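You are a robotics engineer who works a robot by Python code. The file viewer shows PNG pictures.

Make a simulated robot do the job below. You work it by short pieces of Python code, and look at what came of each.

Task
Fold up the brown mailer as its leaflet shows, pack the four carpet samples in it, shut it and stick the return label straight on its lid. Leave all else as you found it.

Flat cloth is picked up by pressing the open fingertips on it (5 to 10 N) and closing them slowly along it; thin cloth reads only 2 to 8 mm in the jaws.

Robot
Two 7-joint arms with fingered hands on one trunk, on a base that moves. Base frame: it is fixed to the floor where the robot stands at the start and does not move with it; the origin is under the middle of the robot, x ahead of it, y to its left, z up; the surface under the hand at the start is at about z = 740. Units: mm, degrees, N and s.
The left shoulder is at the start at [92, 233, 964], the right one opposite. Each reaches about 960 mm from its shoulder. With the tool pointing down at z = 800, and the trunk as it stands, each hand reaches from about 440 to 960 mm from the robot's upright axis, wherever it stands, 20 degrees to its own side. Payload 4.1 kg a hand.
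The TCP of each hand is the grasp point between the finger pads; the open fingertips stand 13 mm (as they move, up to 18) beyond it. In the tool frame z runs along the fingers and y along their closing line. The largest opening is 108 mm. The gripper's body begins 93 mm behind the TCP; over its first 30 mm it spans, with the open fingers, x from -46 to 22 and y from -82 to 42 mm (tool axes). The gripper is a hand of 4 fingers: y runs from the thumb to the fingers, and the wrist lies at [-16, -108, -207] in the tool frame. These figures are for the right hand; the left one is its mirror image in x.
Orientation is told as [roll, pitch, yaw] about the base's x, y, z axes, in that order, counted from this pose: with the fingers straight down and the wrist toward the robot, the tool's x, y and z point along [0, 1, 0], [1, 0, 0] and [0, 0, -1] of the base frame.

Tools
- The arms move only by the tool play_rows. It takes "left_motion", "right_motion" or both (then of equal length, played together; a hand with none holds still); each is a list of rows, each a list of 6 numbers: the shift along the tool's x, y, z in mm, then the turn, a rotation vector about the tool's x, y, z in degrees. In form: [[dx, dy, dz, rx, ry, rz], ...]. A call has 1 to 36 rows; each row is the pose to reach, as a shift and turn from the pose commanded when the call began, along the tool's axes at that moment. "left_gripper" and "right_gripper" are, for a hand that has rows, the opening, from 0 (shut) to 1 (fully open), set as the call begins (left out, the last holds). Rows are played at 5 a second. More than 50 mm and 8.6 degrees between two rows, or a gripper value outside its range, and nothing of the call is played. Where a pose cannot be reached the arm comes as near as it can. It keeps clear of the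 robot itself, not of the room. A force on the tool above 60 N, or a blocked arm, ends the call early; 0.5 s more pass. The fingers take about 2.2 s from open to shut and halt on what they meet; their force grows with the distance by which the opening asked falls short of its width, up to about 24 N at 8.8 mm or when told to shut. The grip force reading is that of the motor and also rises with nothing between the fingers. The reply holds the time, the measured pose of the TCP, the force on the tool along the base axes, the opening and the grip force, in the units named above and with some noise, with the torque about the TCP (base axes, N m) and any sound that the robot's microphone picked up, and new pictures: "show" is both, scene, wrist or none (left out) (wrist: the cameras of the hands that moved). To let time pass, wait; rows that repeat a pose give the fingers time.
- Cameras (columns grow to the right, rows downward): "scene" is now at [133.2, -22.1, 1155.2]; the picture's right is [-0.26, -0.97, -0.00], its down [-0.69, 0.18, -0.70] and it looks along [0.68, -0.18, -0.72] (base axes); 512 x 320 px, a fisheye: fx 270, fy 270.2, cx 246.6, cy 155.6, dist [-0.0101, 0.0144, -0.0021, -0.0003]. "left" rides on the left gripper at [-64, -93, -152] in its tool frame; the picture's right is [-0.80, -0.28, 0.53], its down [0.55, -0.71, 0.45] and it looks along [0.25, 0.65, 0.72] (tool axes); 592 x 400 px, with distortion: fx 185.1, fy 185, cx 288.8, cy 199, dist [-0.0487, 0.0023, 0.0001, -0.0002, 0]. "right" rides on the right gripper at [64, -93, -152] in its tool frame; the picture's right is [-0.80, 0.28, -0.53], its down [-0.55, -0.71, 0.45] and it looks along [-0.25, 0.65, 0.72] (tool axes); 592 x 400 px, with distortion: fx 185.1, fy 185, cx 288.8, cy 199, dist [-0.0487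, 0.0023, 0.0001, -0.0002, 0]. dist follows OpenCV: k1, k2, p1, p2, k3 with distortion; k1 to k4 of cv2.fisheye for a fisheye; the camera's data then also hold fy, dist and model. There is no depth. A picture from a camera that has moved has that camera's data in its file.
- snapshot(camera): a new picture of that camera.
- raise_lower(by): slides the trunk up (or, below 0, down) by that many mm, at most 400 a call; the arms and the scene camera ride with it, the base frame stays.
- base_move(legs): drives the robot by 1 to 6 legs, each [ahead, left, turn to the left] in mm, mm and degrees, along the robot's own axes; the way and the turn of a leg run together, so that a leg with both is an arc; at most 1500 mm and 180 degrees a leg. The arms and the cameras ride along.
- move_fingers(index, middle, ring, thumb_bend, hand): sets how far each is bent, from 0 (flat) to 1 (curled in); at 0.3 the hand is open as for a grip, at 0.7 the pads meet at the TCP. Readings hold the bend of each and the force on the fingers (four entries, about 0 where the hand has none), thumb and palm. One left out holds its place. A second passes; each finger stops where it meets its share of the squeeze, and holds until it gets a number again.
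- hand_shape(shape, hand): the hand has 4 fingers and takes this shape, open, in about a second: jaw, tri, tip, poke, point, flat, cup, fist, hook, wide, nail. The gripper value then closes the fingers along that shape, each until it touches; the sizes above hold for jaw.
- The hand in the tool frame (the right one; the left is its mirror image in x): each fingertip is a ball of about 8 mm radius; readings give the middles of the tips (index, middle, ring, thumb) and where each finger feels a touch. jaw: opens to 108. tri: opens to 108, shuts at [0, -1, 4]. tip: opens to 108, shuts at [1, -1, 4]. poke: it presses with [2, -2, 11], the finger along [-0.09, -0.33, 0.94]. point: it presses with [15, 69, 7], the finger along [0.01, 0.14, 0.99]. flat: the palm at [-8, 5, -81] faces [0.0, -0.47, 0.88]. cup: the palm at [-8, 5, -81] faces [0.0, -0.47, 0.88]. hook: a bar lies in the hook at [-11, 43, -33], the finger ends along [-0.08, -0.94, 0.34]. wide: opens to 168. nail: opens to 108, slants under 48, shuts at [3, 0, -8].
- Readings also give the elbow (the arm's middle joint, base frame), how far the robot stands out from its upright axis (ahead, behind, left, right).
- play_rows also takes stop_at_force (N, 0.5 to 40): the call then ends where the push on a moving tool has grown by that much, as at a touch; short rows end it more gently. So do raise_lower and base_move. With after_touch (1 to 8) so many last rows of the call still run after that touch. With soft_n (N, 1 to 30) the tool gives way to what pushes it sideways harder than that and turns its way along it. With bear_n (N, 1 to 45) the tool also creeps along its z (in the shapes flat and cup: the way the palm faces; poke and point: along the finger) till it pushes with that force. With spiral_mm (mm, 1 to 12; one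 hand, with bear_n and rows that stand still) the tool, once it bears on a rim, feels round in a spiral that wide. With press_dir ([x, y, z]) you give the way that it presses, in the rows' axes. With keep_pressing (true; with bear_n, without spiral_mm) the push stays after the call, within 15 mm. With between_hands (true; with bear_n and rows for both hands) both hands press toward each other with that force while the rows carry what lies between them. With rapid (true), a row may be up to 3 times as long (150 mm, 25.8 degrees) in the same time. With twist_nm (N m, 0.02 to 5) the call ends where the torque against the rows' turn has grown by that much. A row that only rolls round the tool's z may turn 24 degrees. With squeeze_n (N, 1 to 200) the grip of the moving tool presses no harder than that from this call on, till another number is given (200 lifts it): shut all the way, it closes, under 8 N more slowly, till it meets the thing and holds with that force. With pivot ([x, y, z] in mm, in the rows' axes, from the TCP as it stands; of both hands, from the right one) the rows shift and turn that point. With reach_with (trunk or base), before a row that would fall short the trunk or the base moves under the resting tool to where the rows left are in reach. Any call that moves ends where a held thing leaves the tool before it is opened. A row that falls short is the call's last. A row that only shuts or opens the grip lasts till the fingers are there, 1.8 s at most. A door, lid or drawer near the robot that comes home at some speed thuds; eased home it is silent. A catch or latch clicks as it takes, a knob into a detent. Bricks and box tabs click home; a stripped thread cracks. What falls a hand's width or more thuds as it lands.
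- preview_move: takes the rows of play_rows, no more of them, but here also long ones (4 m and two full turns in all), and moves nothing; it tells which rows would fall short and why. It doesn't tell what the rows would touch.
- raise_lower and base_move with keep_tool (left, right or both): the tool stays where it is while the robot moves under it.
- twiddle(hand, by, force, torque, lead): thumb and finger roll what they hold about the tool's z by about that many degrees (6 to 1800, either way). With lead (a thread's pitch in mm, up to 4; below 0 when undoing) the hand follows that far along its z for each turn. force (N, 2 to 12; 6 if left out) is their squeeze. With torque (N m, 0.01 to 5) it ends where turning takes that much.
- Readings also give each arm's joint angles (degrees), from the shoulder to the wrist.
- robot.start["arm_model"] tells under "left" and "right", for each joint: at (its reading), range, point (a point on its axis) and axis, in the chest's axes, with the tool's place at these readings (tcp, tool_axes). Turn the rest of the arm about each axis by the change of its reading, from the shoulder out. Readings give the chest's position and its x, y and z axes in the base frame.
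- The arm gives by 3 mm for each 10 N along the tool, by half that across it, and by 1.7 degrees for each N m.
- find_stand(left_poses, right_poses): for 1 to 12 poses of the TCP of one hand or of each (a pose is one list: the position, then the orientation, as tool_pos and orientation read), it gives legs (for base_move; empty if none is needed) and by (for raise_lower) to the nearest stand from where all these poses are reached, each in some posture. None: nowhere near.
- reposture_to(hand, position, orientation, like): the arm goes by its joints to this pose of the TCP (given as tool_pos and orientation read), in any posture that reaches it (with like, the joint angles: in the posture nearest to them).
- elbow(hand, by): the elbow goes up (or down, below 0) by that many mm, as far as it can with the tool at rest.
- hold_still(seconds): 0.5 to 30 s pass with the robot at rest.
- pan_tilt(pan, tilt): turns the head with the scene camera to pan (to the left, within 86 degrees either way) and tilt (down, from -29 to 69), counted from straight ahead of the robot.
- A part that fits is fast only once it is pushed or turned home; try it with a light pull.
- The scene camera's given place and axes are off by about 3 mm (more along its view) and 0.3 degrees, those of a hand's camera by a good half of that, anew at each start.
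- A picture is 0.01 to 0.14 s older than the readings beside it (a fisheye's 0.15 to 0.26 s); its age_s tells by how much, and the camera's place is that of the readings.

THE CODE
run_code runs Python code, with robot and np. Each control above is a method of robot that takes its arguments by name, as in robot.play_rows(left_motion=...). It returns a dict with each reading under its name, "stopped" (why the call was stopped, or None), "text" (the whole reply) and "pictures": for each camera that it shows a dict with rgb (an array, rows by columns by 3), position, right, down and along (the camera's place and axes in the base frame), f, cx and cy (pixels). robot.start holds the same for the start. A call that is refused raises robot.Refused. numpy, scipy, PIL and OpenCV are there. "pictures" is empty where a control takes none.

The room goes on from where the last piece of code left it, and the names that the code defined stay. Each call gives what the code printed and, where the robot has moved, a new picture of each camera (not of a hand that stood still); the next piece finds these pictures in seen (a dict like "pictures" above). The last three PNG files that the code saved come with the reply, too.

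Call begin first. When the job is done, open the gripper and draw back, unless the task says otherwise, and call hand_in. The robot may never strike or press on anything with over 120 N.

Request:
begin()

```text
The code runs in /workdir/runs/start0.
time: 0.0
left_tool_pos: [654.2, 57.5, 1022.6]
left_orientation: [0.0, 0.1, -0.1]
left_force: [-0.2, -0.5, 0.2]
left_wrist_torque: [0.01, -0.02, 0.03]
left_width: 107.5
left_finger_force: 0.2
left_shape: jaw
left_bend: [0.3, 0.3, 0.3, 0.3]
left_finger forces: [0.1, 0.1, 0.0, 0.0, 0.0, 0.1]
left_fingertips: [[-8.9, 60.9, 3.8], [10.3, 62.2, 3.7], [27.7, 61.8, 0.1], [6.8, -61.4, 2.5]]
left_joint angles: [88.8, 35.5, -38.3, 102.5, 61.4, -115.6, 68.7]
left_elbow: [460.2, 326.6, 1009.0]
right_tool_pos: [583.6, -337.7, 928.7]
right_orientation: [0.0, 0.1, 0.0]
right_force: [-0.1, 0.3, 0.4]
right_wrist_torque: [0.01, -0.01, 0.0]
right_width: 107.8
right_finger_force: 0.1
right_shape: jaw
right_bend: [0.3, 0.3, 0.3, 0.3]
right_finger forces: [0.1, 0.0, 0.0, 0.0, 0.0, 0.0]
right_fingertips: [[8.5, 61.3, 4.8], [-9.5, 61.6, 3.5], [-27.8, 62.4, 0.3], [-6.9, -60.3, 1.7]]
right_joint angles: [53.8, 71.8, -17.3, 125.9, 72.3, -100.9, 54.5]
right_elbow: [291.9, -563.0, 934.4]
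trunk travel left (down, up): [-450.0, 490.0]
robot x, y, heading: [0.7, 0.2, -0.1]
stands out: [736.0, 289.0, 398.0, 645.0]
chest position: [4.3, -0.9, 942.3]
chest axes: [[1.0, 0.0, -0.0043], [0.0, 1.0, 0.0013], [0.0043, -0.0013, 1.0]]
head pan, tilt: [-14.8, 45.5]
at 0 s; pictures: scene, right, left
```

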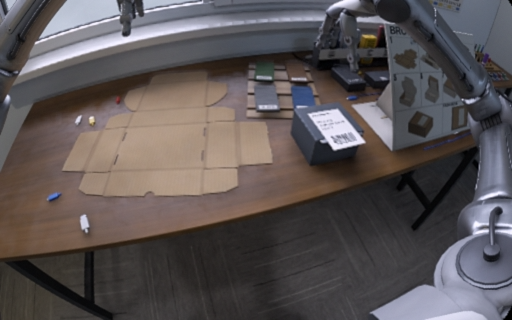

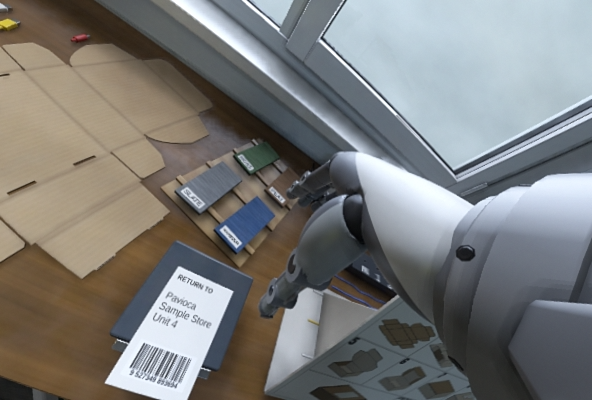

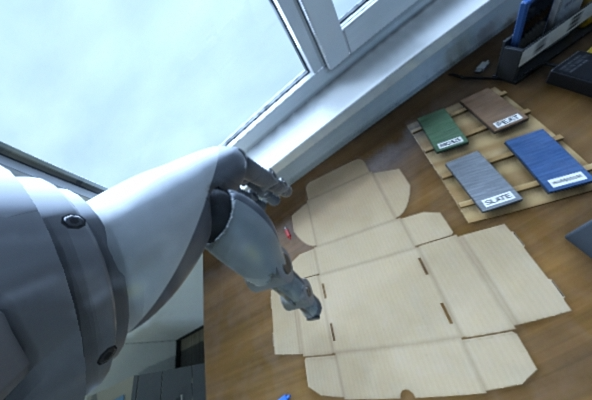

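```python
import cv2, json
from PIL import Image
s=robot.start
print({k:(v if k not in('pictures','text') else '...') for k,v in s.items()})
for k,p in s['pictures'].items():
    print(k,{a:(b if a!='rgb' else b.shape) for a,b in p.items()})
def save(p,name,sc=2,box=None):
    im=p['rgb'] if isinstance(p,dict) else p
    if box: im=im[box[1]:box[3],box[0]:box[2]]
    Image.fromarray(cv2.resize(np.ascontiguousarray(im),None,fx=sc,fy=sc,interpolation=cv2.INTER_CUBIC)).save(name)
save(s['pictures']['scene'],'a.png',3)
import os; print(os.listdir('.'))
```

```text
{'stopped': None, 'text': '...', 'time': 0.0, 'left_tool_pos': [654.2, 57.5, 1022.6], 'left_orientation': [0.0, 0.1, -0.1], 'left_force': [-0.2, -0.5, 0.2], 'left_wrist_torque': [0.01, -0.02, 0.03], 'left_width': 107.5, 'left_finger_force': 0.2, 'left_shape': 'jaw', 'left_bend': [0.3, 0.3, 0.3, 0.3], 'left_finger forces': [0.1, 0.1, 0.0, 0.0, 0.0, 0.1], 'left_fingertips': [[-8.9, 60.9, 3.8], [10.3, 62.2, 3.7], [27.7, 61.8, 0.1], [6.8, -61.4, 2.5]], 'left_joint angles': [88.8, 35.5, -38.3, 102.5, 61.4, -115.6, 68.7], 'left_elbow': [460.2, 326.6, 1009.0], 'right_tool_pos': [583.6, -337.7, 928.7], 'right_orientation': [0.0, 0.1, 0.0], 'right_force': [-0.1, 0.3, 0.4], 'right_wrist_torque': [0.01, -0.01, 0.0], 'right_width': 107.8, 'right_finger_force': 0.1, 'right_shape': 'jaw', 'right_bend': [0.3, 0.3, 0.3, 0.3], 'right_finger forces': [0.1, 0.0, 0.0, 0.0, 0.0, 0.0], 'right_fingertips': [[8.5, 61.3, 4.8], [-9.5, 61.6, 3.5], [-27.8, 62.4, 0.3], [-6.9, -60.3, 1.7]], 'right_joint angles': [53.8, 71.8, -17.3, 125.9, 72.3, -100.9, 54.5], 'right_elbow': [291.9, -563.0, 934.4], 'trunk travel left (down, up)': [-450.0, 490.0], 'robot x, y, heading': [0.7, 0.2, -0.1], 'stands out': [736.0, 289.0, 398.0, 645.0], 'chest position':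 [4.3, -0.9, 942.3], 'chest axes': [[1.0, 0.0, -0.0043], [0.0, 1.0, 0.0013], [0.0043, -0.0013, 1.0]], 'head pan, tilt': [-14.8, 45.5], 'pictures': '...', 'arm_model': {'left': {'at': [88.84, 35.51, -38.31, 102.46, 61.43, -115.57, 68.67], 'range': [[-66.0, 170.0], [-23.0, 147.0], [-147.0, 147.0], [2.0, 144.0], [-164.0, 164.0], [-115.0, 115.0], [-172.0, 172.0]], 'point': [[66.0, 166.8, 0.4], [87.6, 234.2, 20.7], [196.6, 269.3, 29.7], [457.5, 326.4, 68.8], [488.0, 241.7, 132.5], [535.8, 77.0, 291.3], [569.3, 77.0, 247.7]], 'axis': [[0.0013, -0.9557, -0.2943], [0.0161, -0.2943, 0.9556], [-0.9488, -0.3061, -0.0782], [0.2376, -0.5281, -0.8153], [0.0014, 0.8395, -0.5433], [-0.7395, -0.3649, -0.5657], [-0.6079, 0.0009, 0.7941]], 'slides': [False, False, False, False, False, False, False], 'tcp': [645.6, 60.6, 85.2], 'tool_axes': [[-0.0004, 1.0, -0.0014], [1.0, 0.0005, 0.0076], [0.0076, -0.0014, -1.0]]}, 'right': {'at': [53.77, 71.76, -17.3, 125.93, 72.33, -100.85, 54.49], 'range': [[-66.0, 170.0], [-23.0, 147.0], [-147.0, 147.0], [2.0, 144.0], [-164.0, 164.0], [-115.0, 115.0], [-172.0, 172.0]], 'point': [[66.0, -164.5, 0.8], [83.5, -235.4, 9.5], [137.2, -336.5, -0.1], [286.5, -561.2, -5.1], [348.3, -492.7, 55.2], [466.4, -350.9, 198.6], [499.9, -350.9, 155.0]], 'axis': [[-0.0013, -0.955, 0.2967], [-0.5878, -0.2393, -0.7728], [0.4679, -0.8798, -0.0834], [-0.4553, -0.3209, 0.8305], [0.3387, 0.8002, 0.4949], [0.6463, -0.5802, 0.4957], [0.6078, -0.0014, -0.7941]], 'slides': [False, False, False, False, False, False, False], 'tcp': [576.2, -335.0, -7.5], 'tool_axes': [[0.0001, 1.0, -0.0017], [1.0, -0.0001, 0.0075], [0.0075, -0.0017, -1.0]]}}}
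scene {'position': array([ 133.2,  -22.1, 1155.2]), 'right': array([-2.553e-01, -9.669e-01, -1.000e-04]), 'down': array([-0.6921,  0.1829, -0.6982]), 'along': array([ 0.6751, -0.1782, -0.7159]), 'f': 270.0, 'cx': 246.6, 'cy': 155.6, 'fy': 270.2, 'dist': array([-0.0101,  0.0144, -0.0021, -0.0003]), 'model': 'fisheye', 'age_s': 0.208, 'rgb': (320, 512, 3)}
right {'position': array([ 491.2, -273.9, 1080.5]), 'right': array([ 0.2841, -0.7976,  0.5322]), 'down': array([-0.706 , -0.5495, -0.4466]), 'along': array([ 0.6487, -0.2489, -0.7192]), 'f': 185.1, 'cx': 288.8, 'cy': 199.0, 'fy': 185.0, 'dist': array([-0.0487,  0.0023,  0.0001, -0.0002,  0.    ]), 'model': 'radial', 'age_s': 0.107, 'rgb': (400, 592, 3)}
left {'position': array([ 562.5,   -7.5, 1174.2]), 'right': array([-0.2823, -0.7977, -0.533 ]), 'down': array([-0.7064,  0.5488, -0.447 ]), 'along': array([ 0.6491,  0.2503, -0.7184]), 'f': 185.1, 'cx': 288.8, 'cy': 199.0, 'fy': 185.0, 'dist': array([-0.0487,  0.0023,  0.0001, -0.0002,  0.    ]), 'model': 'radial', 'age_s': 0.099, 'rgb': (400, 592, 3)}
['now.json', '.link', '.new', 'a.png', '.mark', '.shown', 'printed.txt', 'pics']
at 0 s; pictures: a.png
```

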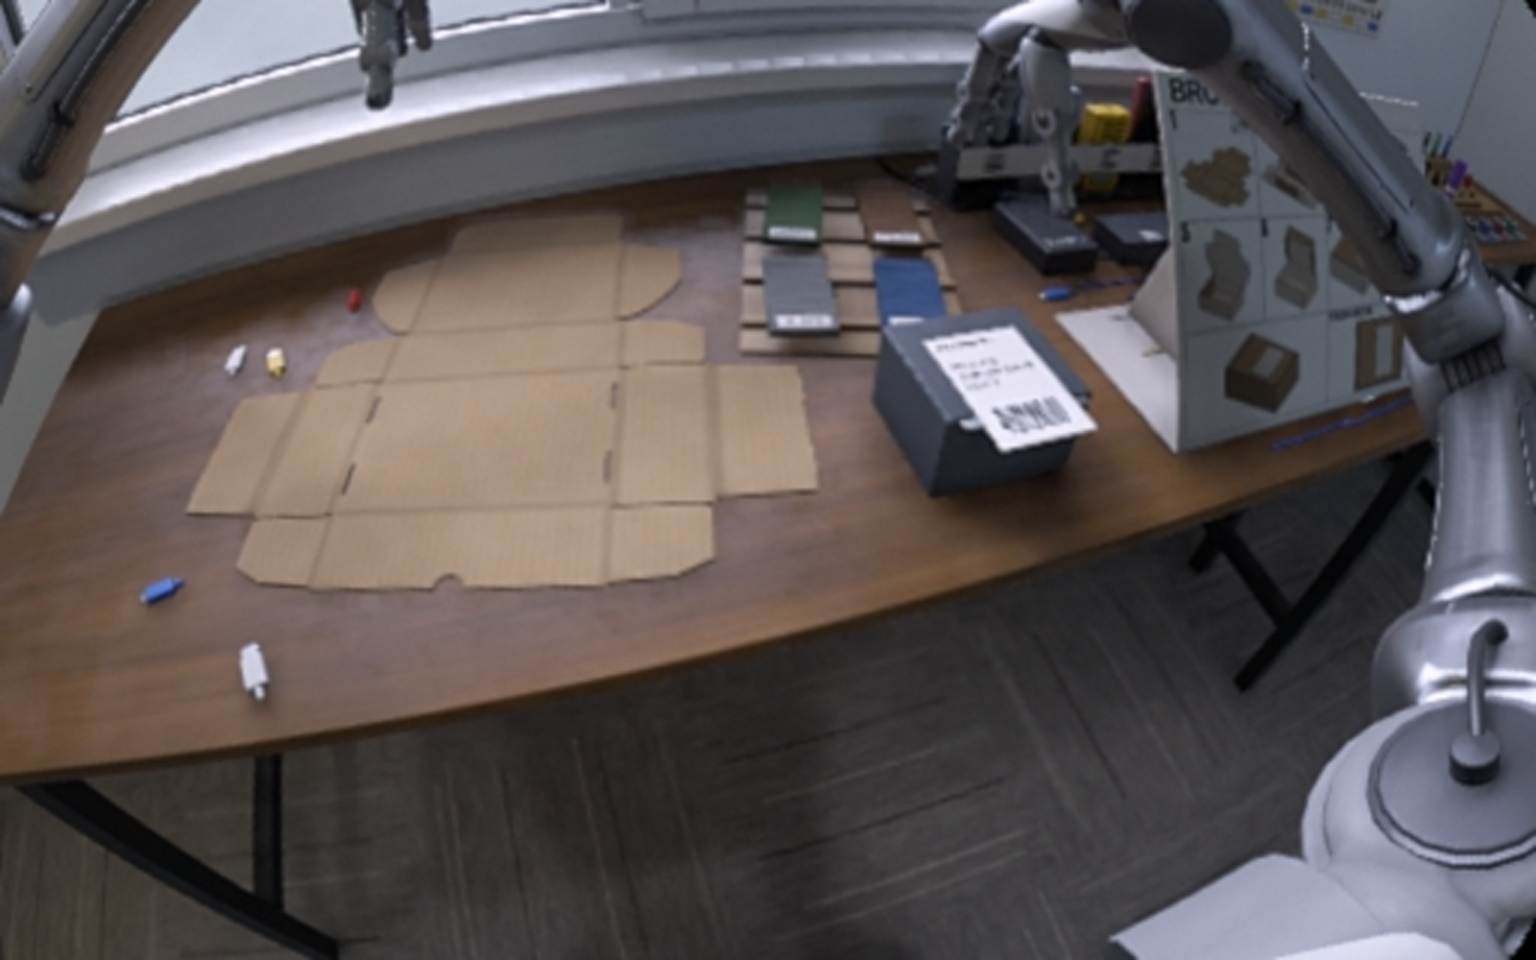

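```python
helpers = r'''
import cv2, json, time
import numpy as np
from PIL import Image
from scipy.spatial.transform import Rotation as Rot, Slerp
np.set_printoptions(precision=1,suppress=True,linewidth=160)
R0=np.array([[0,1,0],[1,0,0],[0,0,-1.]]).T
def o2R(o): return Rot.from_euler('xyz',o,degrees=True).as_matrix()@R0
def R2o(R): return Rot.from_matrix(R@R0.T).as_euler('xyz',degrees=True)
def rot(ax,deg):
    ax={'x':[1,0,0],'y':[0,1,0],'z':[0,0,1]}[ax] if isinstance(ax,str) else ax
    ax=np.array(ax,float); return Rot.from_rotvec(ax/np.linalg.norm(ax)*np.radians(deg)).as_matrix()
def unit(v):
    v=np.array(v,float); return v/np.linalg.norm(v)
def camR(p): return np.array([p['right'],p['down'],p['along']])
def proj(p,P):
    P=np.asarray(P,float); c=(P-p['position'])@camR(p).T
    x,y,z=c[...,0],c[...,1],c[...,2]; d=p['dist']
    if p['model']=='fisheye':
        r=np.hypot(x,y)+1e-9; th=np.arctan2(r,z); t2=th*th
        td=th*(1+d[0]*t2+d[1]*t2**2+d[2]*t2**3+d[3]*t2**4)
        u=x/r*td; v=y/r*td
    else:
        z=np.where(z>1e-3,z,np.nan)
        a=x/z;b=y/z;r2=a*a+b*b; r2=np.where(r2<7,r2,np.nan); k=1+d[0]*r2+d[1]*r2**2+d[4]*r2**3
        u=a*k+2*d[2]*a*b+d[3]*(r2+2*a*a); v=b*k+d[2]*(r2+2*b*b)+2*d[3]*a*b
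    return np.stack([u*p['f']+p['cx'],v*p['fy']+p['cy']],-1)
def ray(p,uv):
    u=(uv[0]-p['cx'])/p['f']; v=(uv[1]-p['cy'])/p['fy']; d=p['dist']
    if p['model']=='fisheye':
        td=np.hypot(u,v)+1e-12; th=td
        for _ in range(20):
            t2=th*th; th=td/(1+d[0]*t2+d[1]*t2**2+d[2]*t2**3+d[3]*t2**4)
        c=np.array([u/td*np.sin(th),v/td*np.sin(th),np.cos(th)])
    else:
        a,b=u,v
        for _ in range(60):
            r2=a*a+b*b;k=1+d[0]*r2+d[1]*r2**2+d[4]*r2**3
            a=(u-2*d[2]*a*b-d[3]*(r2+2*a*a))/k; b=(v-d[2]*(r2+2*b*b)-2*d[3]*a*b)/k
        c=unit([a,b,1])
    return camR(p).T@c
def onz(p,uv,z=740):
    r=ray(p,uv); return p['position']+r*(z-p['position'][2])/r[2]
def onplane(p,uv,P0,n):
    r=ray(p,uv); n=np.array(n,float); return p['position']+r*((np.array(P0)-p['position'])@n)/(r@n)
def tri(*obs):
    A=np.zeros((3,3));b=np.zeros(3)
    for p,uv in obs:
        r=ray(p,uv);M=np.eye(3)-np.outer(r,r);A+=M;b+=M@p['position']
    X=np.linalg.solve(A,b)
    return X,[round(float(np.linalg.norm(np.cross(X-p['position'],ray(p,uv)))),1) for p,uv in obs]
def save(p,name,sc=2,box=None,gam=1.0):
    im=p['rgb'] if isinstance(p,dict) else p
    if box: im=im[box[1]:box[3],box[0]:box[2]]
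    im=cv2.resize(np.ascontiguousarray(im),None,fx=sc,fy=sc,interpolation=cv2.INTER_CUBIC)
    if gam!=1: im=(255*(im/255.)**gam).astype(np.uint8)
    Image.fromarray(im).save(name); return im
def planeview(p,O,ex,ey,w,h,sc):
    jj,ii=np.meshgrid(np.arange(int(w*sc))/sc,np.arange(int(h*sc))/sc)
    P=np.array(O,float)+jj[...,None]*np.array(ex,float)+ii[...,None]*np.array(ey,float)
    uv=np.nan_to_num(proj(p,P),nan=-10).astype(np.float32)
    return cv2.remap(np.ascontiguousarray(p['rgb']),uv[...,0],uv[...,1],cv2.INTER_CUBIC)
def top(p,name,xr=(380,900),yr=(-300,350),z=740,sc=2,grid=50,gam=1.0):
    im=planeview(p,[xr[1],yr[1],z],[0,-1,0],[-1,0,0],yr[1]-yr[0],xr[1]-xr[0],sc)
    if gam!=1: im=(255*(im/255.)**gam).astype(np.uint8)
    if grid:
        for x in range(int(np.ceil(xr[0]/grid)*grid),int(xr[1])+1,grid):
            r=int((xr[1]-x)*sc); cv2.putText(im,str(x),(2,r-2),0,0.45,(255,255,0),1)
            for y in range(int(np.ceil(yr[0]/grid)*grid),int(yr[1])+1,grid):
                c=int((yr[1]-y)*sc); cv2.drawMarker(im,(c,r),(0,255,255),0,7,1)
        for y in range(int(np.ceil(yr[0]/grid)*grid),int(yr[1])+1,grid):
            c=int((yr[1]-y)*sc); cv2.putText(im,str(y),(c+2,12),0,0.45,(255,255,0),1)
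    if name: Image.fromarray(im).save(name)
    return im
'''
open('h1.py','w').write(helpers); exec(helpers)
P=s['pictures']
top(P['scene'],'a.png',xr=(300,950),yr=(-750,400),sc=1.3)
top(P['left'],'b.png')
top(P['right'],'c.png',yr=(-450,200))
print(onz(P['scene'],(393,150)),onz(P['scene'],(475,130)),onz(P['scene'],(352,105)))
```

```text
[ 451.7 -476.7  740. ] [ 446.5 -882.1  740. ] [ 642.8 -467.8  740. ]
at 0 s; pictures: a.png, b.png, c.png
```

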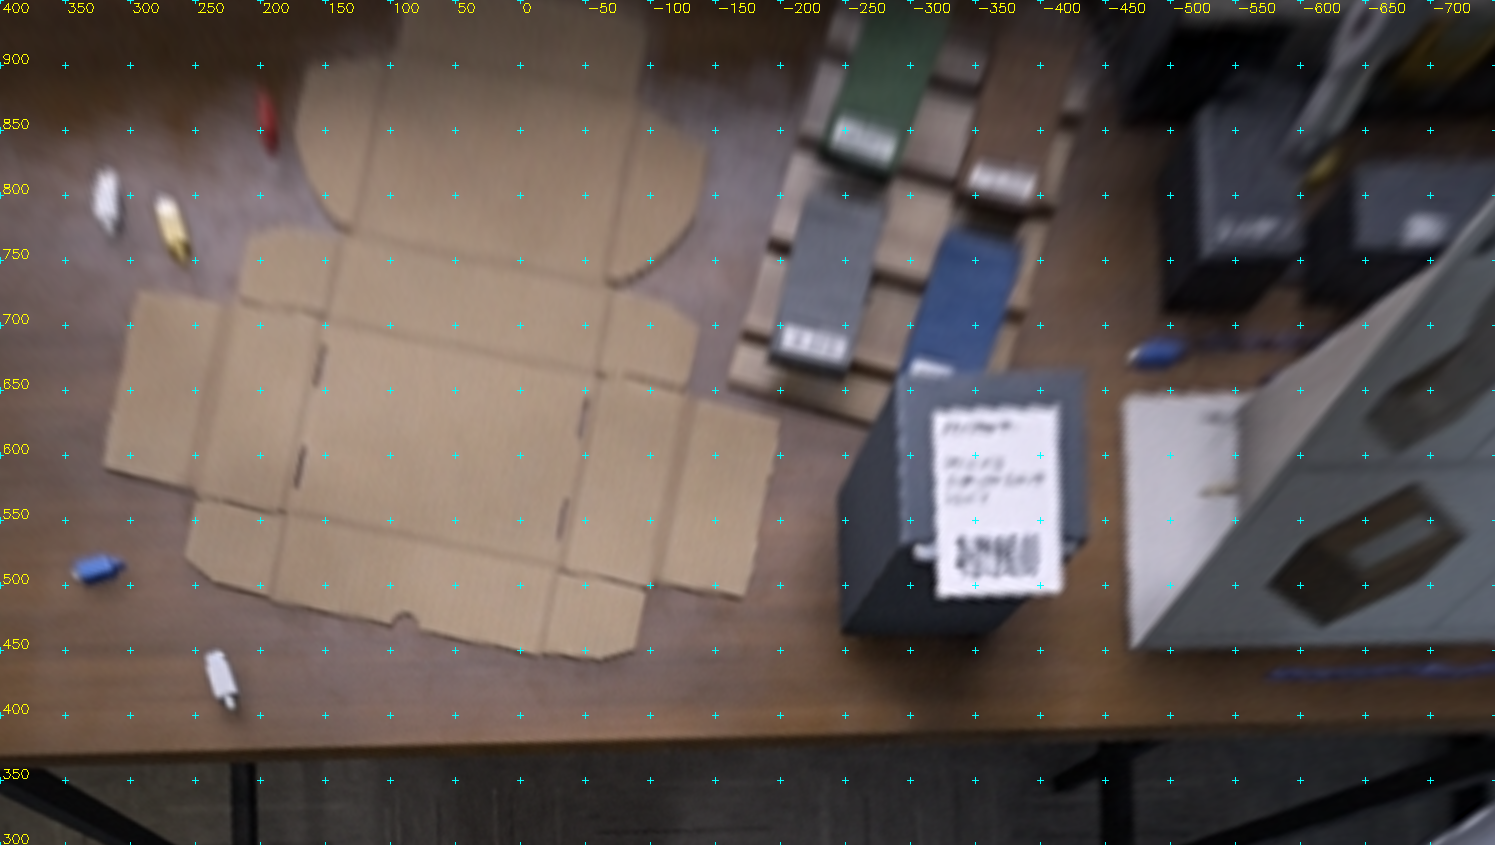

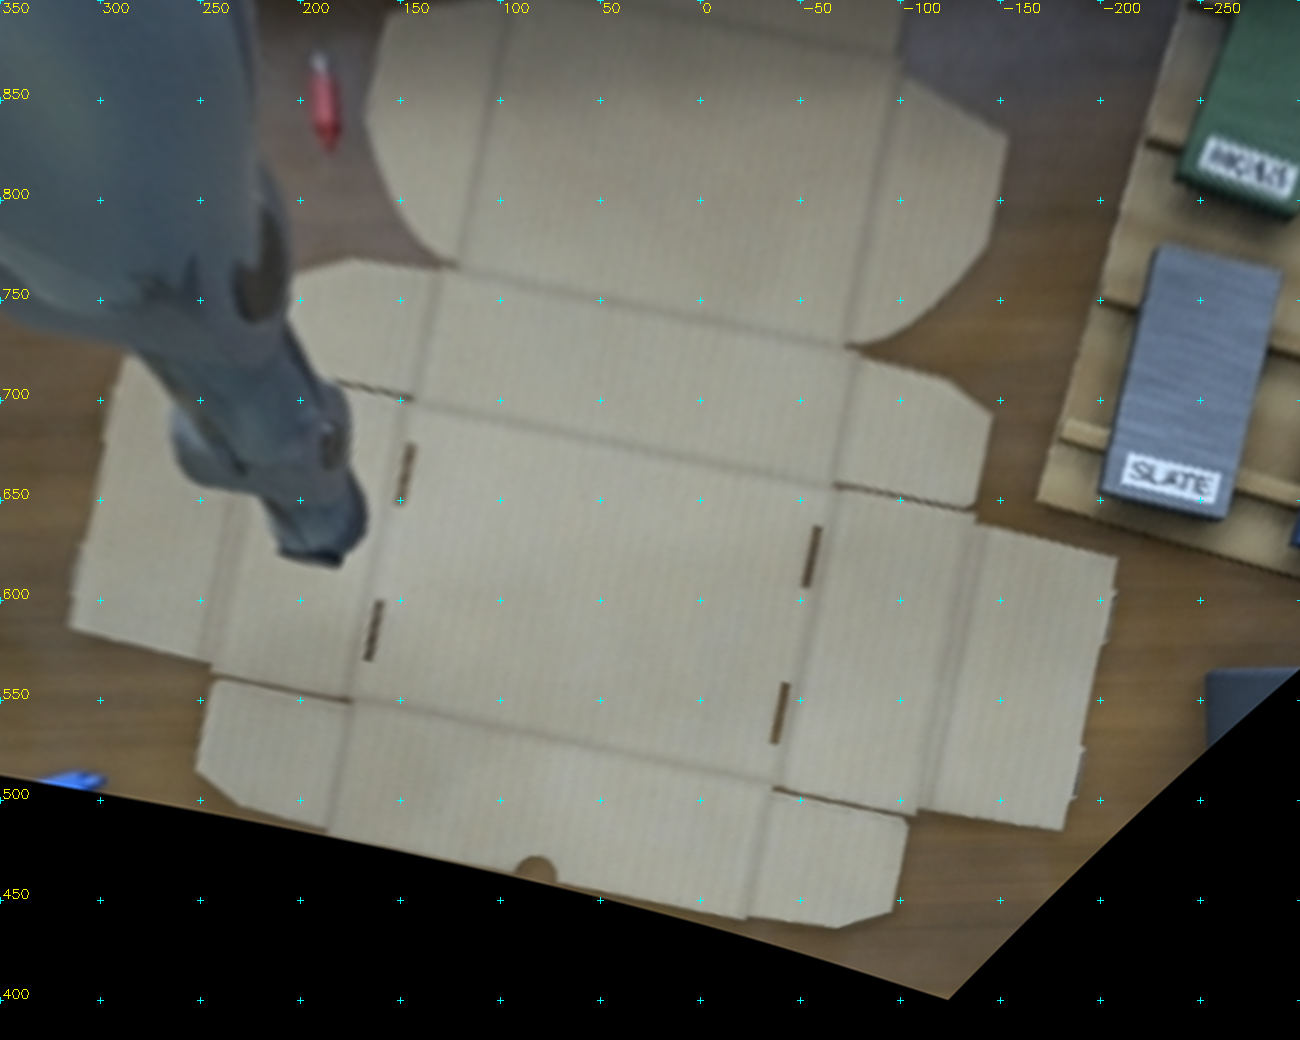

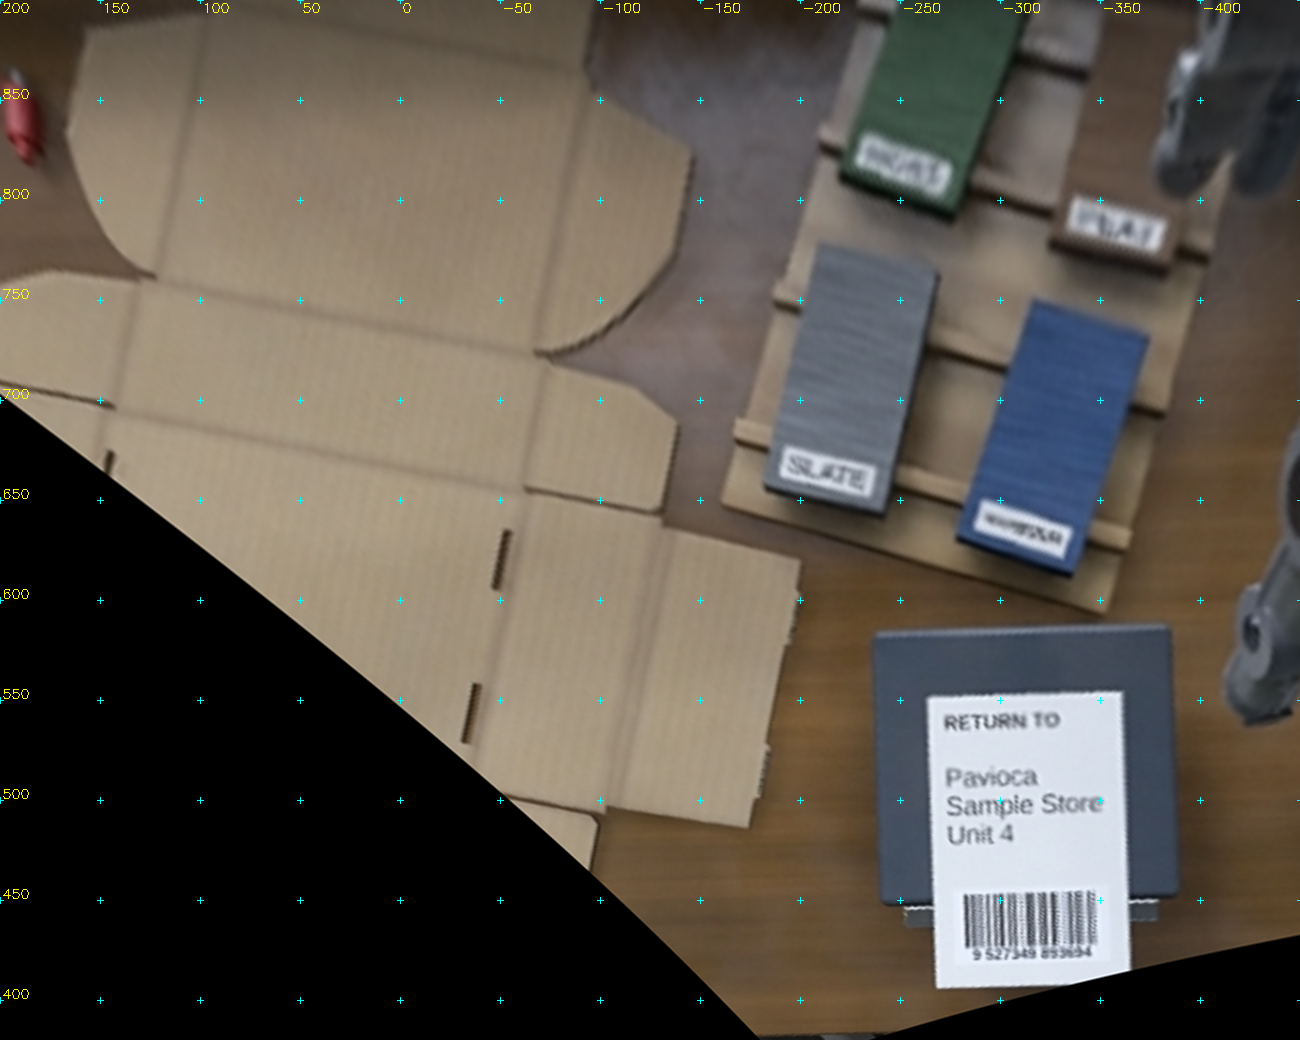

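```python
h2=r'''
ST={'r':None}
CMD={}
def upd(r,resync=()):
    if 'left_tool_pos' in r: ST['r']=r
    for h in resync: CMD[h]=pose(h)
    return r
def pose(h,r=None):
    r=r or ST['r']; return np.array(r[h+'_tool_pos'],float),o2R(r[h+'_orientation'])
def tips(h,r=None):
    r=r or ST['r']; p,R=pose(h,r); return np.array(r[h+'_fingertips'])@R.T+p
def brief(r=None,hs=('left','right')):
    r=r or ST['r']
    print('t=%.1f'%r['time'],'STOP:%s'%r['stopped'] if r['stopped'] else '')
    for h in hs:
        print(' ',h,r[h+'_tool_pos'],r[h+'_orientation'],'F',r[h+'_force'],'w',r[h+'_width'],'g',r[h+'_finger_force'],'ff',r.get(h+'_finger forces'))
    known=('time','trunk','robot x','stands','chest','head')
    for l in r['text'].split('\n'):
        if l.strip() and not l.startswith(('left_','right_')+known): print('   >',l)
        elif any(w in l for w in('touch','short')): print('   >',l)
def interp(p0,Ra,p1,Rb,n):
    rv=Rot.from_matrix(Rb@Ra.T).as_rotvec()
    return [(p0+(p1-p0)*k/n,Rot.from_rotvec(rv*k/n).as_matrix()@Ra) for k in range(1,n+1)]
def nsteps(p0,Ra,p1,Rb,mm,dg):
    return max(1,int(np.ceil(max(np.linalg.norm(p1-p0)/mm,np.degrees(Rot.from_matrix(Rb@Ra.T).magnitude())/dg)-1e-6)))
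def path(h,wps,mm=30,dg=7):
    p,R=CMD[h]; out=[]
    for w in wps:
        q=np.array(w[0],float) if w[0] is not None else p
        Q=R if w[1] is None else (np.array(w[1]) if np.ndim(w[1])==2 else o2R(w[1]))
        out+=interp(p,R,q,Q,nsteps(p,R,q,Q,mm,dg)); p,R=q,Q
    return out
def torows(h,ps):
    p,R=CMD[h]
    return [[float(x) for x in list(R.T@(q-p))+list(Rot.from_matrix(R.T@Q).as_rotvec(degrees=True))] for q,Q in ps]
def play(L=None,Rr=None,gl=None,gr=None,quiet=False,**kw):
    d={k:v for k,v in(('left',L),('right',Rr)) if v}
    n=max(len(v) for v in d.values())
    for k in d: d[k]=list(d[k])+[d[k][-1]]*(n-len(d[k]))
    for i in range(0,n,36):
        a=dict(kw)
        for k in d: a[k+'_motion']=torows(k,d[k][i:i+36])
        if gl is not None and 'left' in d: a['left_gripper']=gl
        if gr is not None and 'right' in d: a['right_gripper']=gr
        if i+36<n: a.pop('show',None)
        r=upd(robot.play_rows(**a))
        odd=r['stopped'] or any(x in kw for x in('bear_n','soft_n','reach_with')) or 'short' in r['text']
        for k in d:
            if odd:
                p,R=pose(k); F=np.array(r[k+'_force']); f=R.T@F
                if np.linalg.norm(F)>1.5: p=p-R@(f*np.array([.15,.15,.3]))
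                CMD[k]=(p,R)
            else: CMD[k]=d[k][i:i+36][-1]
        if r['stopped'] or 'short' in r['text']: break
    if not quiet or r['stopped'] or 'short' in r['text']: brief(r,tuple(d))
    return r
def go(h,*wps,mm=30,dg=7,g=None,**kw):
    ps=path(h,wps,mm,dg)
    return play(L=ps,gl=g,**kw) if h=='left' else play(Rr=ps,gr=g,**kw)
def rel(h,d,**kw): return go(h,(CMD[h][0]+np.array(d,float),None),**kw)
def prev(h,*wps):
    ps=path(h,wps,1e4,90); r=robot.preview_move(**{h+'_motion':torows(h,ps)}); print(r['text'])
def snap(c):
    r=robot.snapshot(camera=c); upd(r); return r['pictures'][c]
'''
open('h2.py','w').write(h2); exec(h2)
upd(robot.start,('left','right'))
r=upd(robot.pan_tilt(pan=-55,tilt=25)); save(r['pictures']['scene'],'a.png',3)
```

```text
at 1 s; pictures: scene, a.png
```

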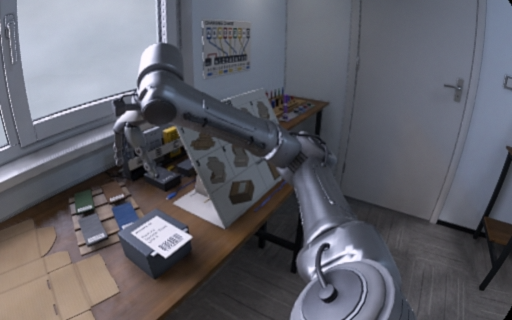

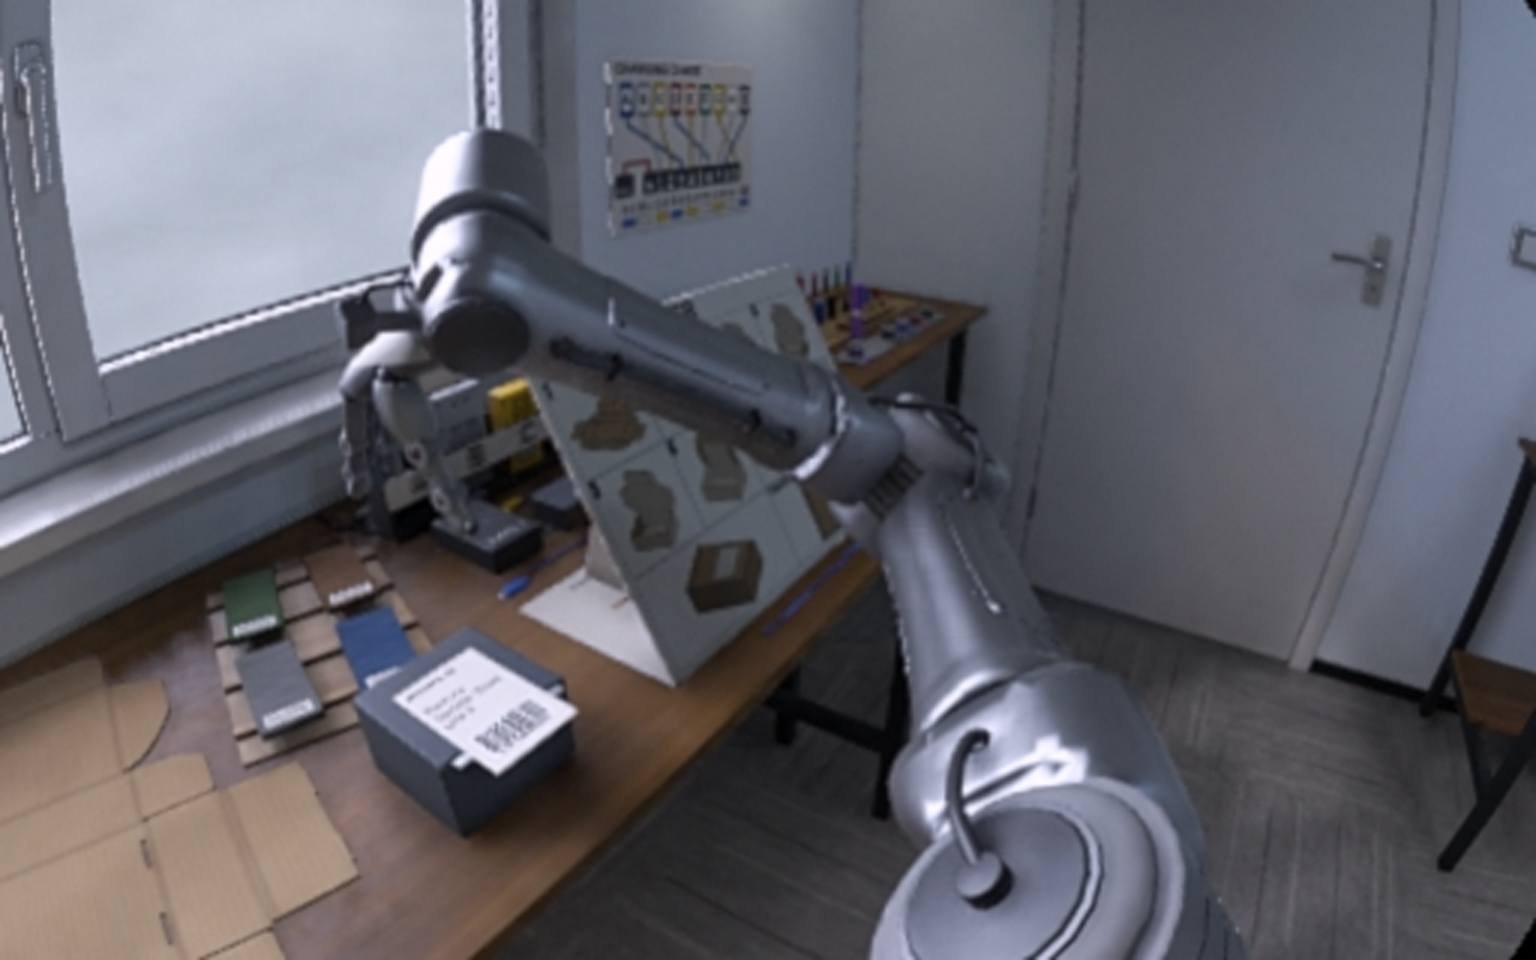

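```python
p=r['pictures']['scene']; p0=P['scene']
print(onz(p,(225,228)),onz(p,(282,180)))
print(onplane(p0,(386,22),[0,-472,0],[0,1,0]), onplane(p,(263,88),[0,-890,0],[0,1,0]))
prev('right',([500,-300,1050],None),([350,-450,1000],[0,-30,-20]),([330,-720,930],[0,-35,10]))
r2=upd(robot.pan_tilt(pan=80,tilt=35)); save(r2['pictures']['scene'],'a.png',2)
r2=upd(robot.pan_tilt(pan=-85,tilt=40)); save(r2['pictures']['scene'],'b.png',2)
```

```text
[ 451.7 -474.   740. ] [ 450.5 -770.   740. ]
[ 600.8 -472.  1006.7] [ 606.8 -890.  1005.9]
right hand would fall short: row 2, 3 (row 2: joint 4 at its end (1 is at the shoulder); short by 117.0 mm and 19.0 degrees; another posture of the arm reaches the last pose; with reach_with the robot looks for a place from which the rows are in reach)
right fingertips at the last pose, as now bent (base frame): [[379.0, -701.0, 963.0], [383.0, -719.0, 964.0], [384.0, -737.0, 967.0], [283.0, -734.0, 895.0]]
at 7 s; pictures: scene, a.png, b.png
```

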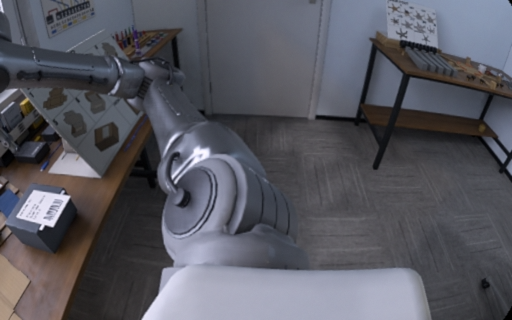

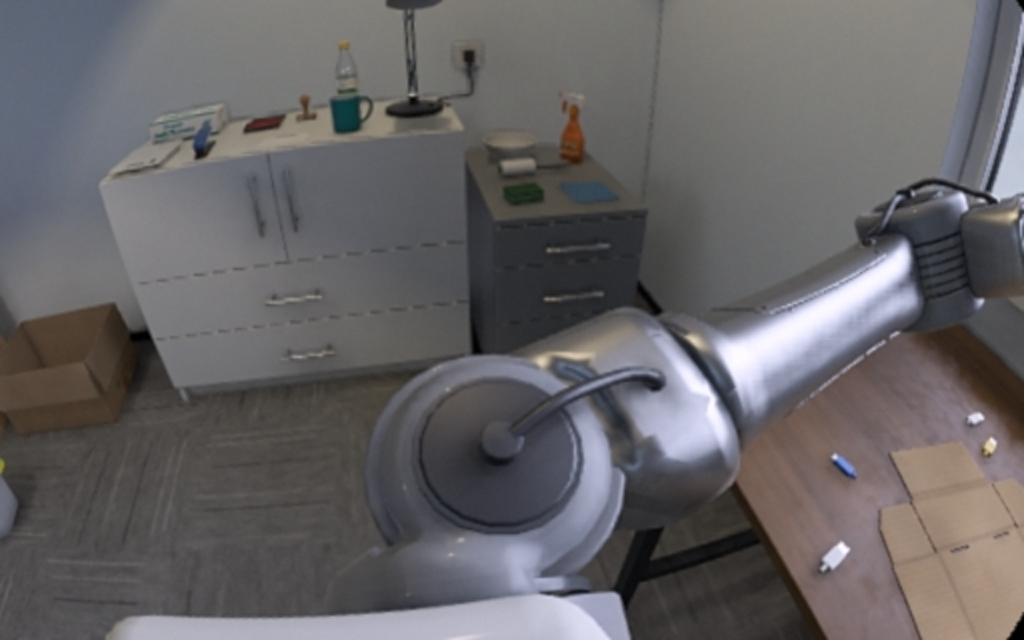

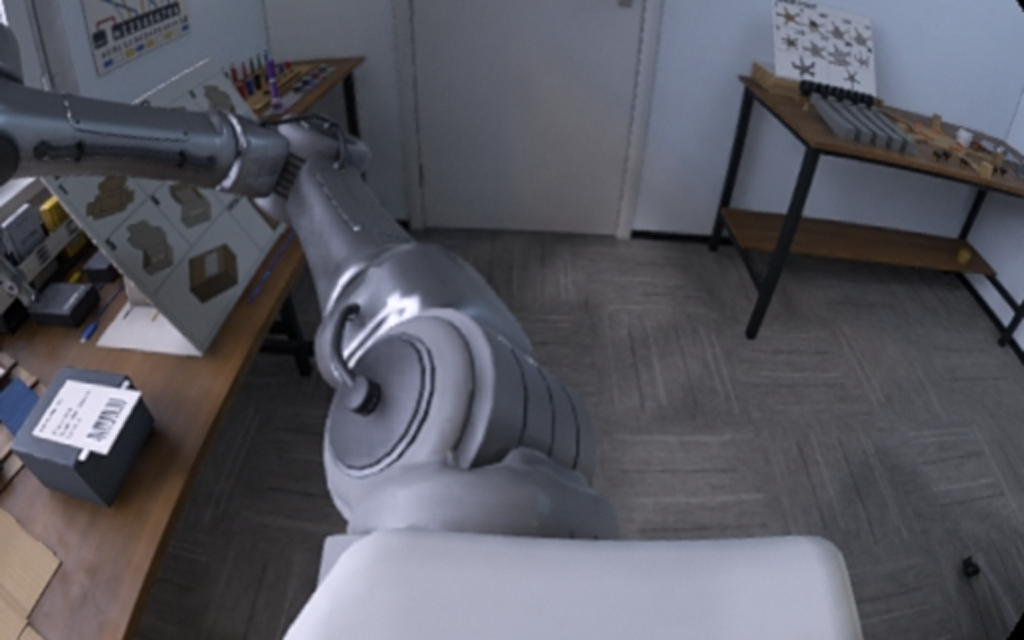

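```python
r=play(L=path('left',[([600,200,1120],None)]),Rr=path('right',[([583,-337,1120],None)]))
r=upd(robot.base_move(legs=[[-200,0,0],[0,-450,0]]),('left','right')); brief(r)
r=upd(robot.pan_tilt(pan=-18,tilt=25)); save(r['pictures']['scene'],'a.png',3)
```

```text
t=9.5 
  left [598.2, 199.3, 1120.6] [0.0, 0.1, -0.1] F [-0.4, -0.6, -0.1] w 107.5 g 0.1 ff [0.0, 0.0, 0.0, 0.0, 0.1, 0.0]
  right [580.0, -334.0, 1120.7] [0.1, 0.1, 0.0] F [0.3, 0.0, -0.6] w 107.8 g 0.0 ff [0.1, 0.0, 0.0, 0.0, 0.0, 0.0]
   > left joints allow a turn about the tool's z of: [120.0, -110.0]
   > right joints allow a turn about the tool's z of: [120.0, -100.0]
t=16.1 STOP:stopped in leg 2: the robot was blocked (the scanner: something stands in the base's way); the commanded pose is now the measured one
  left [401.3, 98.8, 1120.6] [0.1, 0.1, 0.4] F [0.2, 0.3, -0.2] w 107.5 g 0.1 ff [0.0, 0.0, 0.1, 0.1, 0.0, 0.0]
  right [386.5, -434.8, 1119.3] [0.1, 0.1, 0.4] F [0.0, 0.0, -0.1] w 107.8 g 0.2 ff [0.0, 0.1, 0.0, 0.0, 0.0, 0.0]
   > stops so far: 1
   > stopped in leg 2: the robot was blocked (the scanner: something stands in the base's way); the commanded pose is now the measured one
at 18 s; pictures: scene, right, left, a.png
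```

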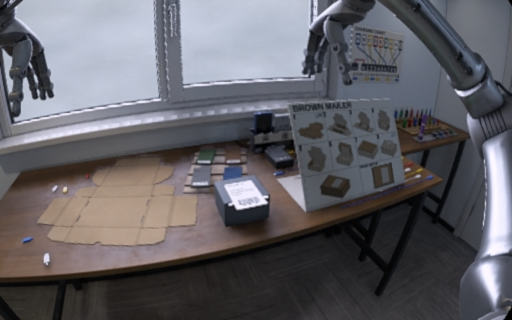

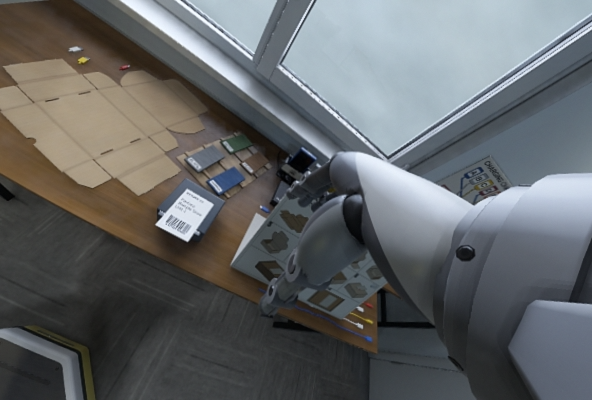

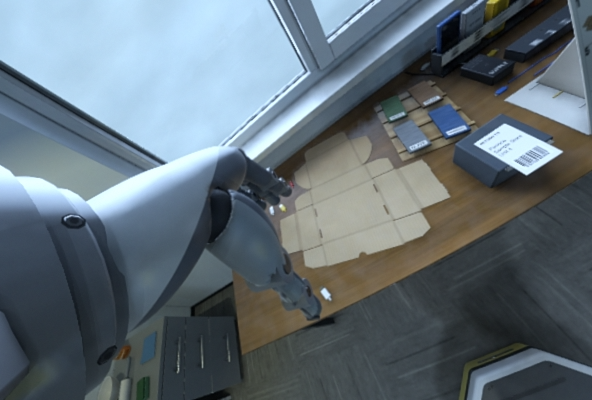

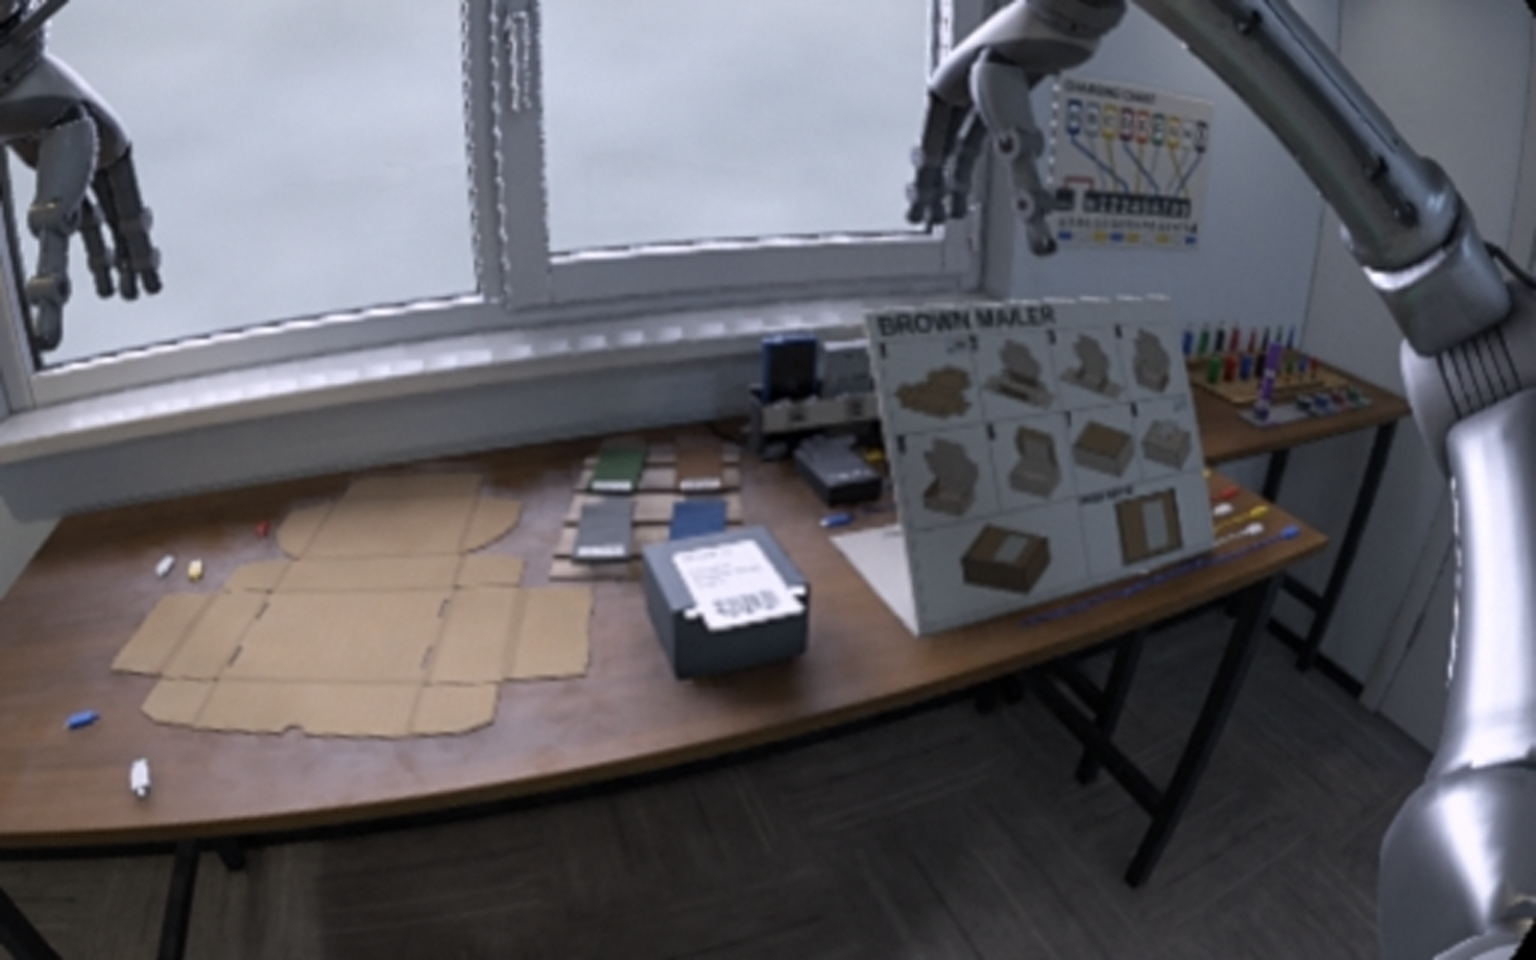

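```python
print(r['text'])
prev('right',([330,-650,1080],[0,-10,-20]),([380,-800,930],[0,-15,-35]))
```

```text
time: 17.9
left_tool_pos: [401.3, 98.8, 1120.6]
left_orientation: [0.1, 0.1, 0.4]
left_force: [0.1, 0.6, 0.4]
left_wrist_torque: [0.05, 0.02, -0.01]
left_width: 107.5
left_finger_force: 0.0
left_shape: jaw
left_bend: [0.3, 0.3, 0.3, 0.3]
left_finger forces: [0.1, 0.1, 0.0, 0.0, 0.0, 0.0]
left_fingertips: [[-8.9, 60.9, 3.8], [10.3, 62.2, 3.7], [27.7, 61.8, 0.1], [6.8, -61.4, 2.5]]
left_joint angles: [104.9, 66.1, -51.5, 106.9, 89.2, -102.7, 64.1]
left_elbow: [148.5, 359.0, 1135.1]
right_tool_pos: [386.5, -434.8, 1119.3]
right_orientation: [0.1, 0.1, 0.4]
right_force: [-0.2, 0.1, 0.0]
right_wrist_torque: [-0.02, 0.03, -0.02]
right_width: 107.8
right_finger_force: 0.0
right_shape: jaw
right_bend: [0.3, 0.3, 0.3, 0.3]
right_finger forces: [0.0, 0.1, 0.0, 0.0, 0.0, 0.0]
right_fingertips: [[8.5, 61.3, 4.8], [-9.5, 61.6, 3.5], [-27.8, 62.4, 0.3], [-6.9, -60.3, 1.7]]
right_joint angles: [92.8, 77.9, -38.6, 106.6, 90.0, -104.3, 50.1]
right_elbow: [100.4, -635.3, 1095.9]
trunk travel left (down, up): [-452.0, 488.0]
robot x, y, heading: [-198.7, -104.8, 0.4]
stands out: [680.0, 289.0, 540.0, 612.0]
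chest position: [-192.2, -106.6, 943.6]
chest axes: [[1.0, 0.0057, -0.0038], [-0.0057, 1.0, 0.0005], [0.0038, -0.0005, 1.0]]
head pan, tilt: [-18.1, 25.1]
stops so far: 1
every row is in reach
right fingertips at the last pose, as now bent (base frame): [[434.0, -829.0, 942.0], [424.0, -845.0, 943.0], [413.0, -859.0, 947.0], [328.0, -774.0, 913.0]]
at 18 s; pictures: scene
```

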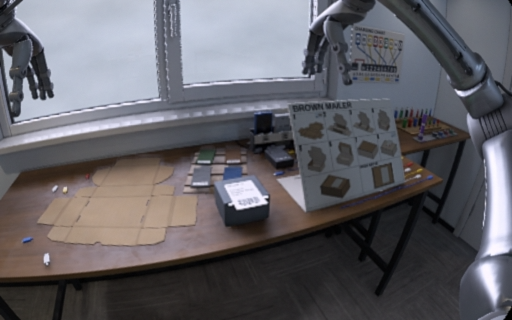

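```python
r=go('right',([330,-650,1080],[0,-10,-20]),([390,-790,900],[0,-15,-35]),mm=40)
p=snap('right')
LO=np.array([603,-465,1006.]); Ley=unit([451-603,0,740-1006])
Image.fromarray(planeview(p,LO-Ley*5,[0,-1,0],Ley,450,320,3.3)).save('a.png')
```

```text
t=21.4 
  right [391.6, -789.4, 899.9] [0.1, -15.0, -35.0] F [0.5, 0.3, 0.2] w 107.8 g 0.1 ff [0.0, 0.0, 0.0, 0.0, 0.0, 0.0]
   > right joints allow a turn about the tool's z of: [140.0, -130.0]
   > stops so far: 1
at 21 s; pictures: scene, right, a.png
```

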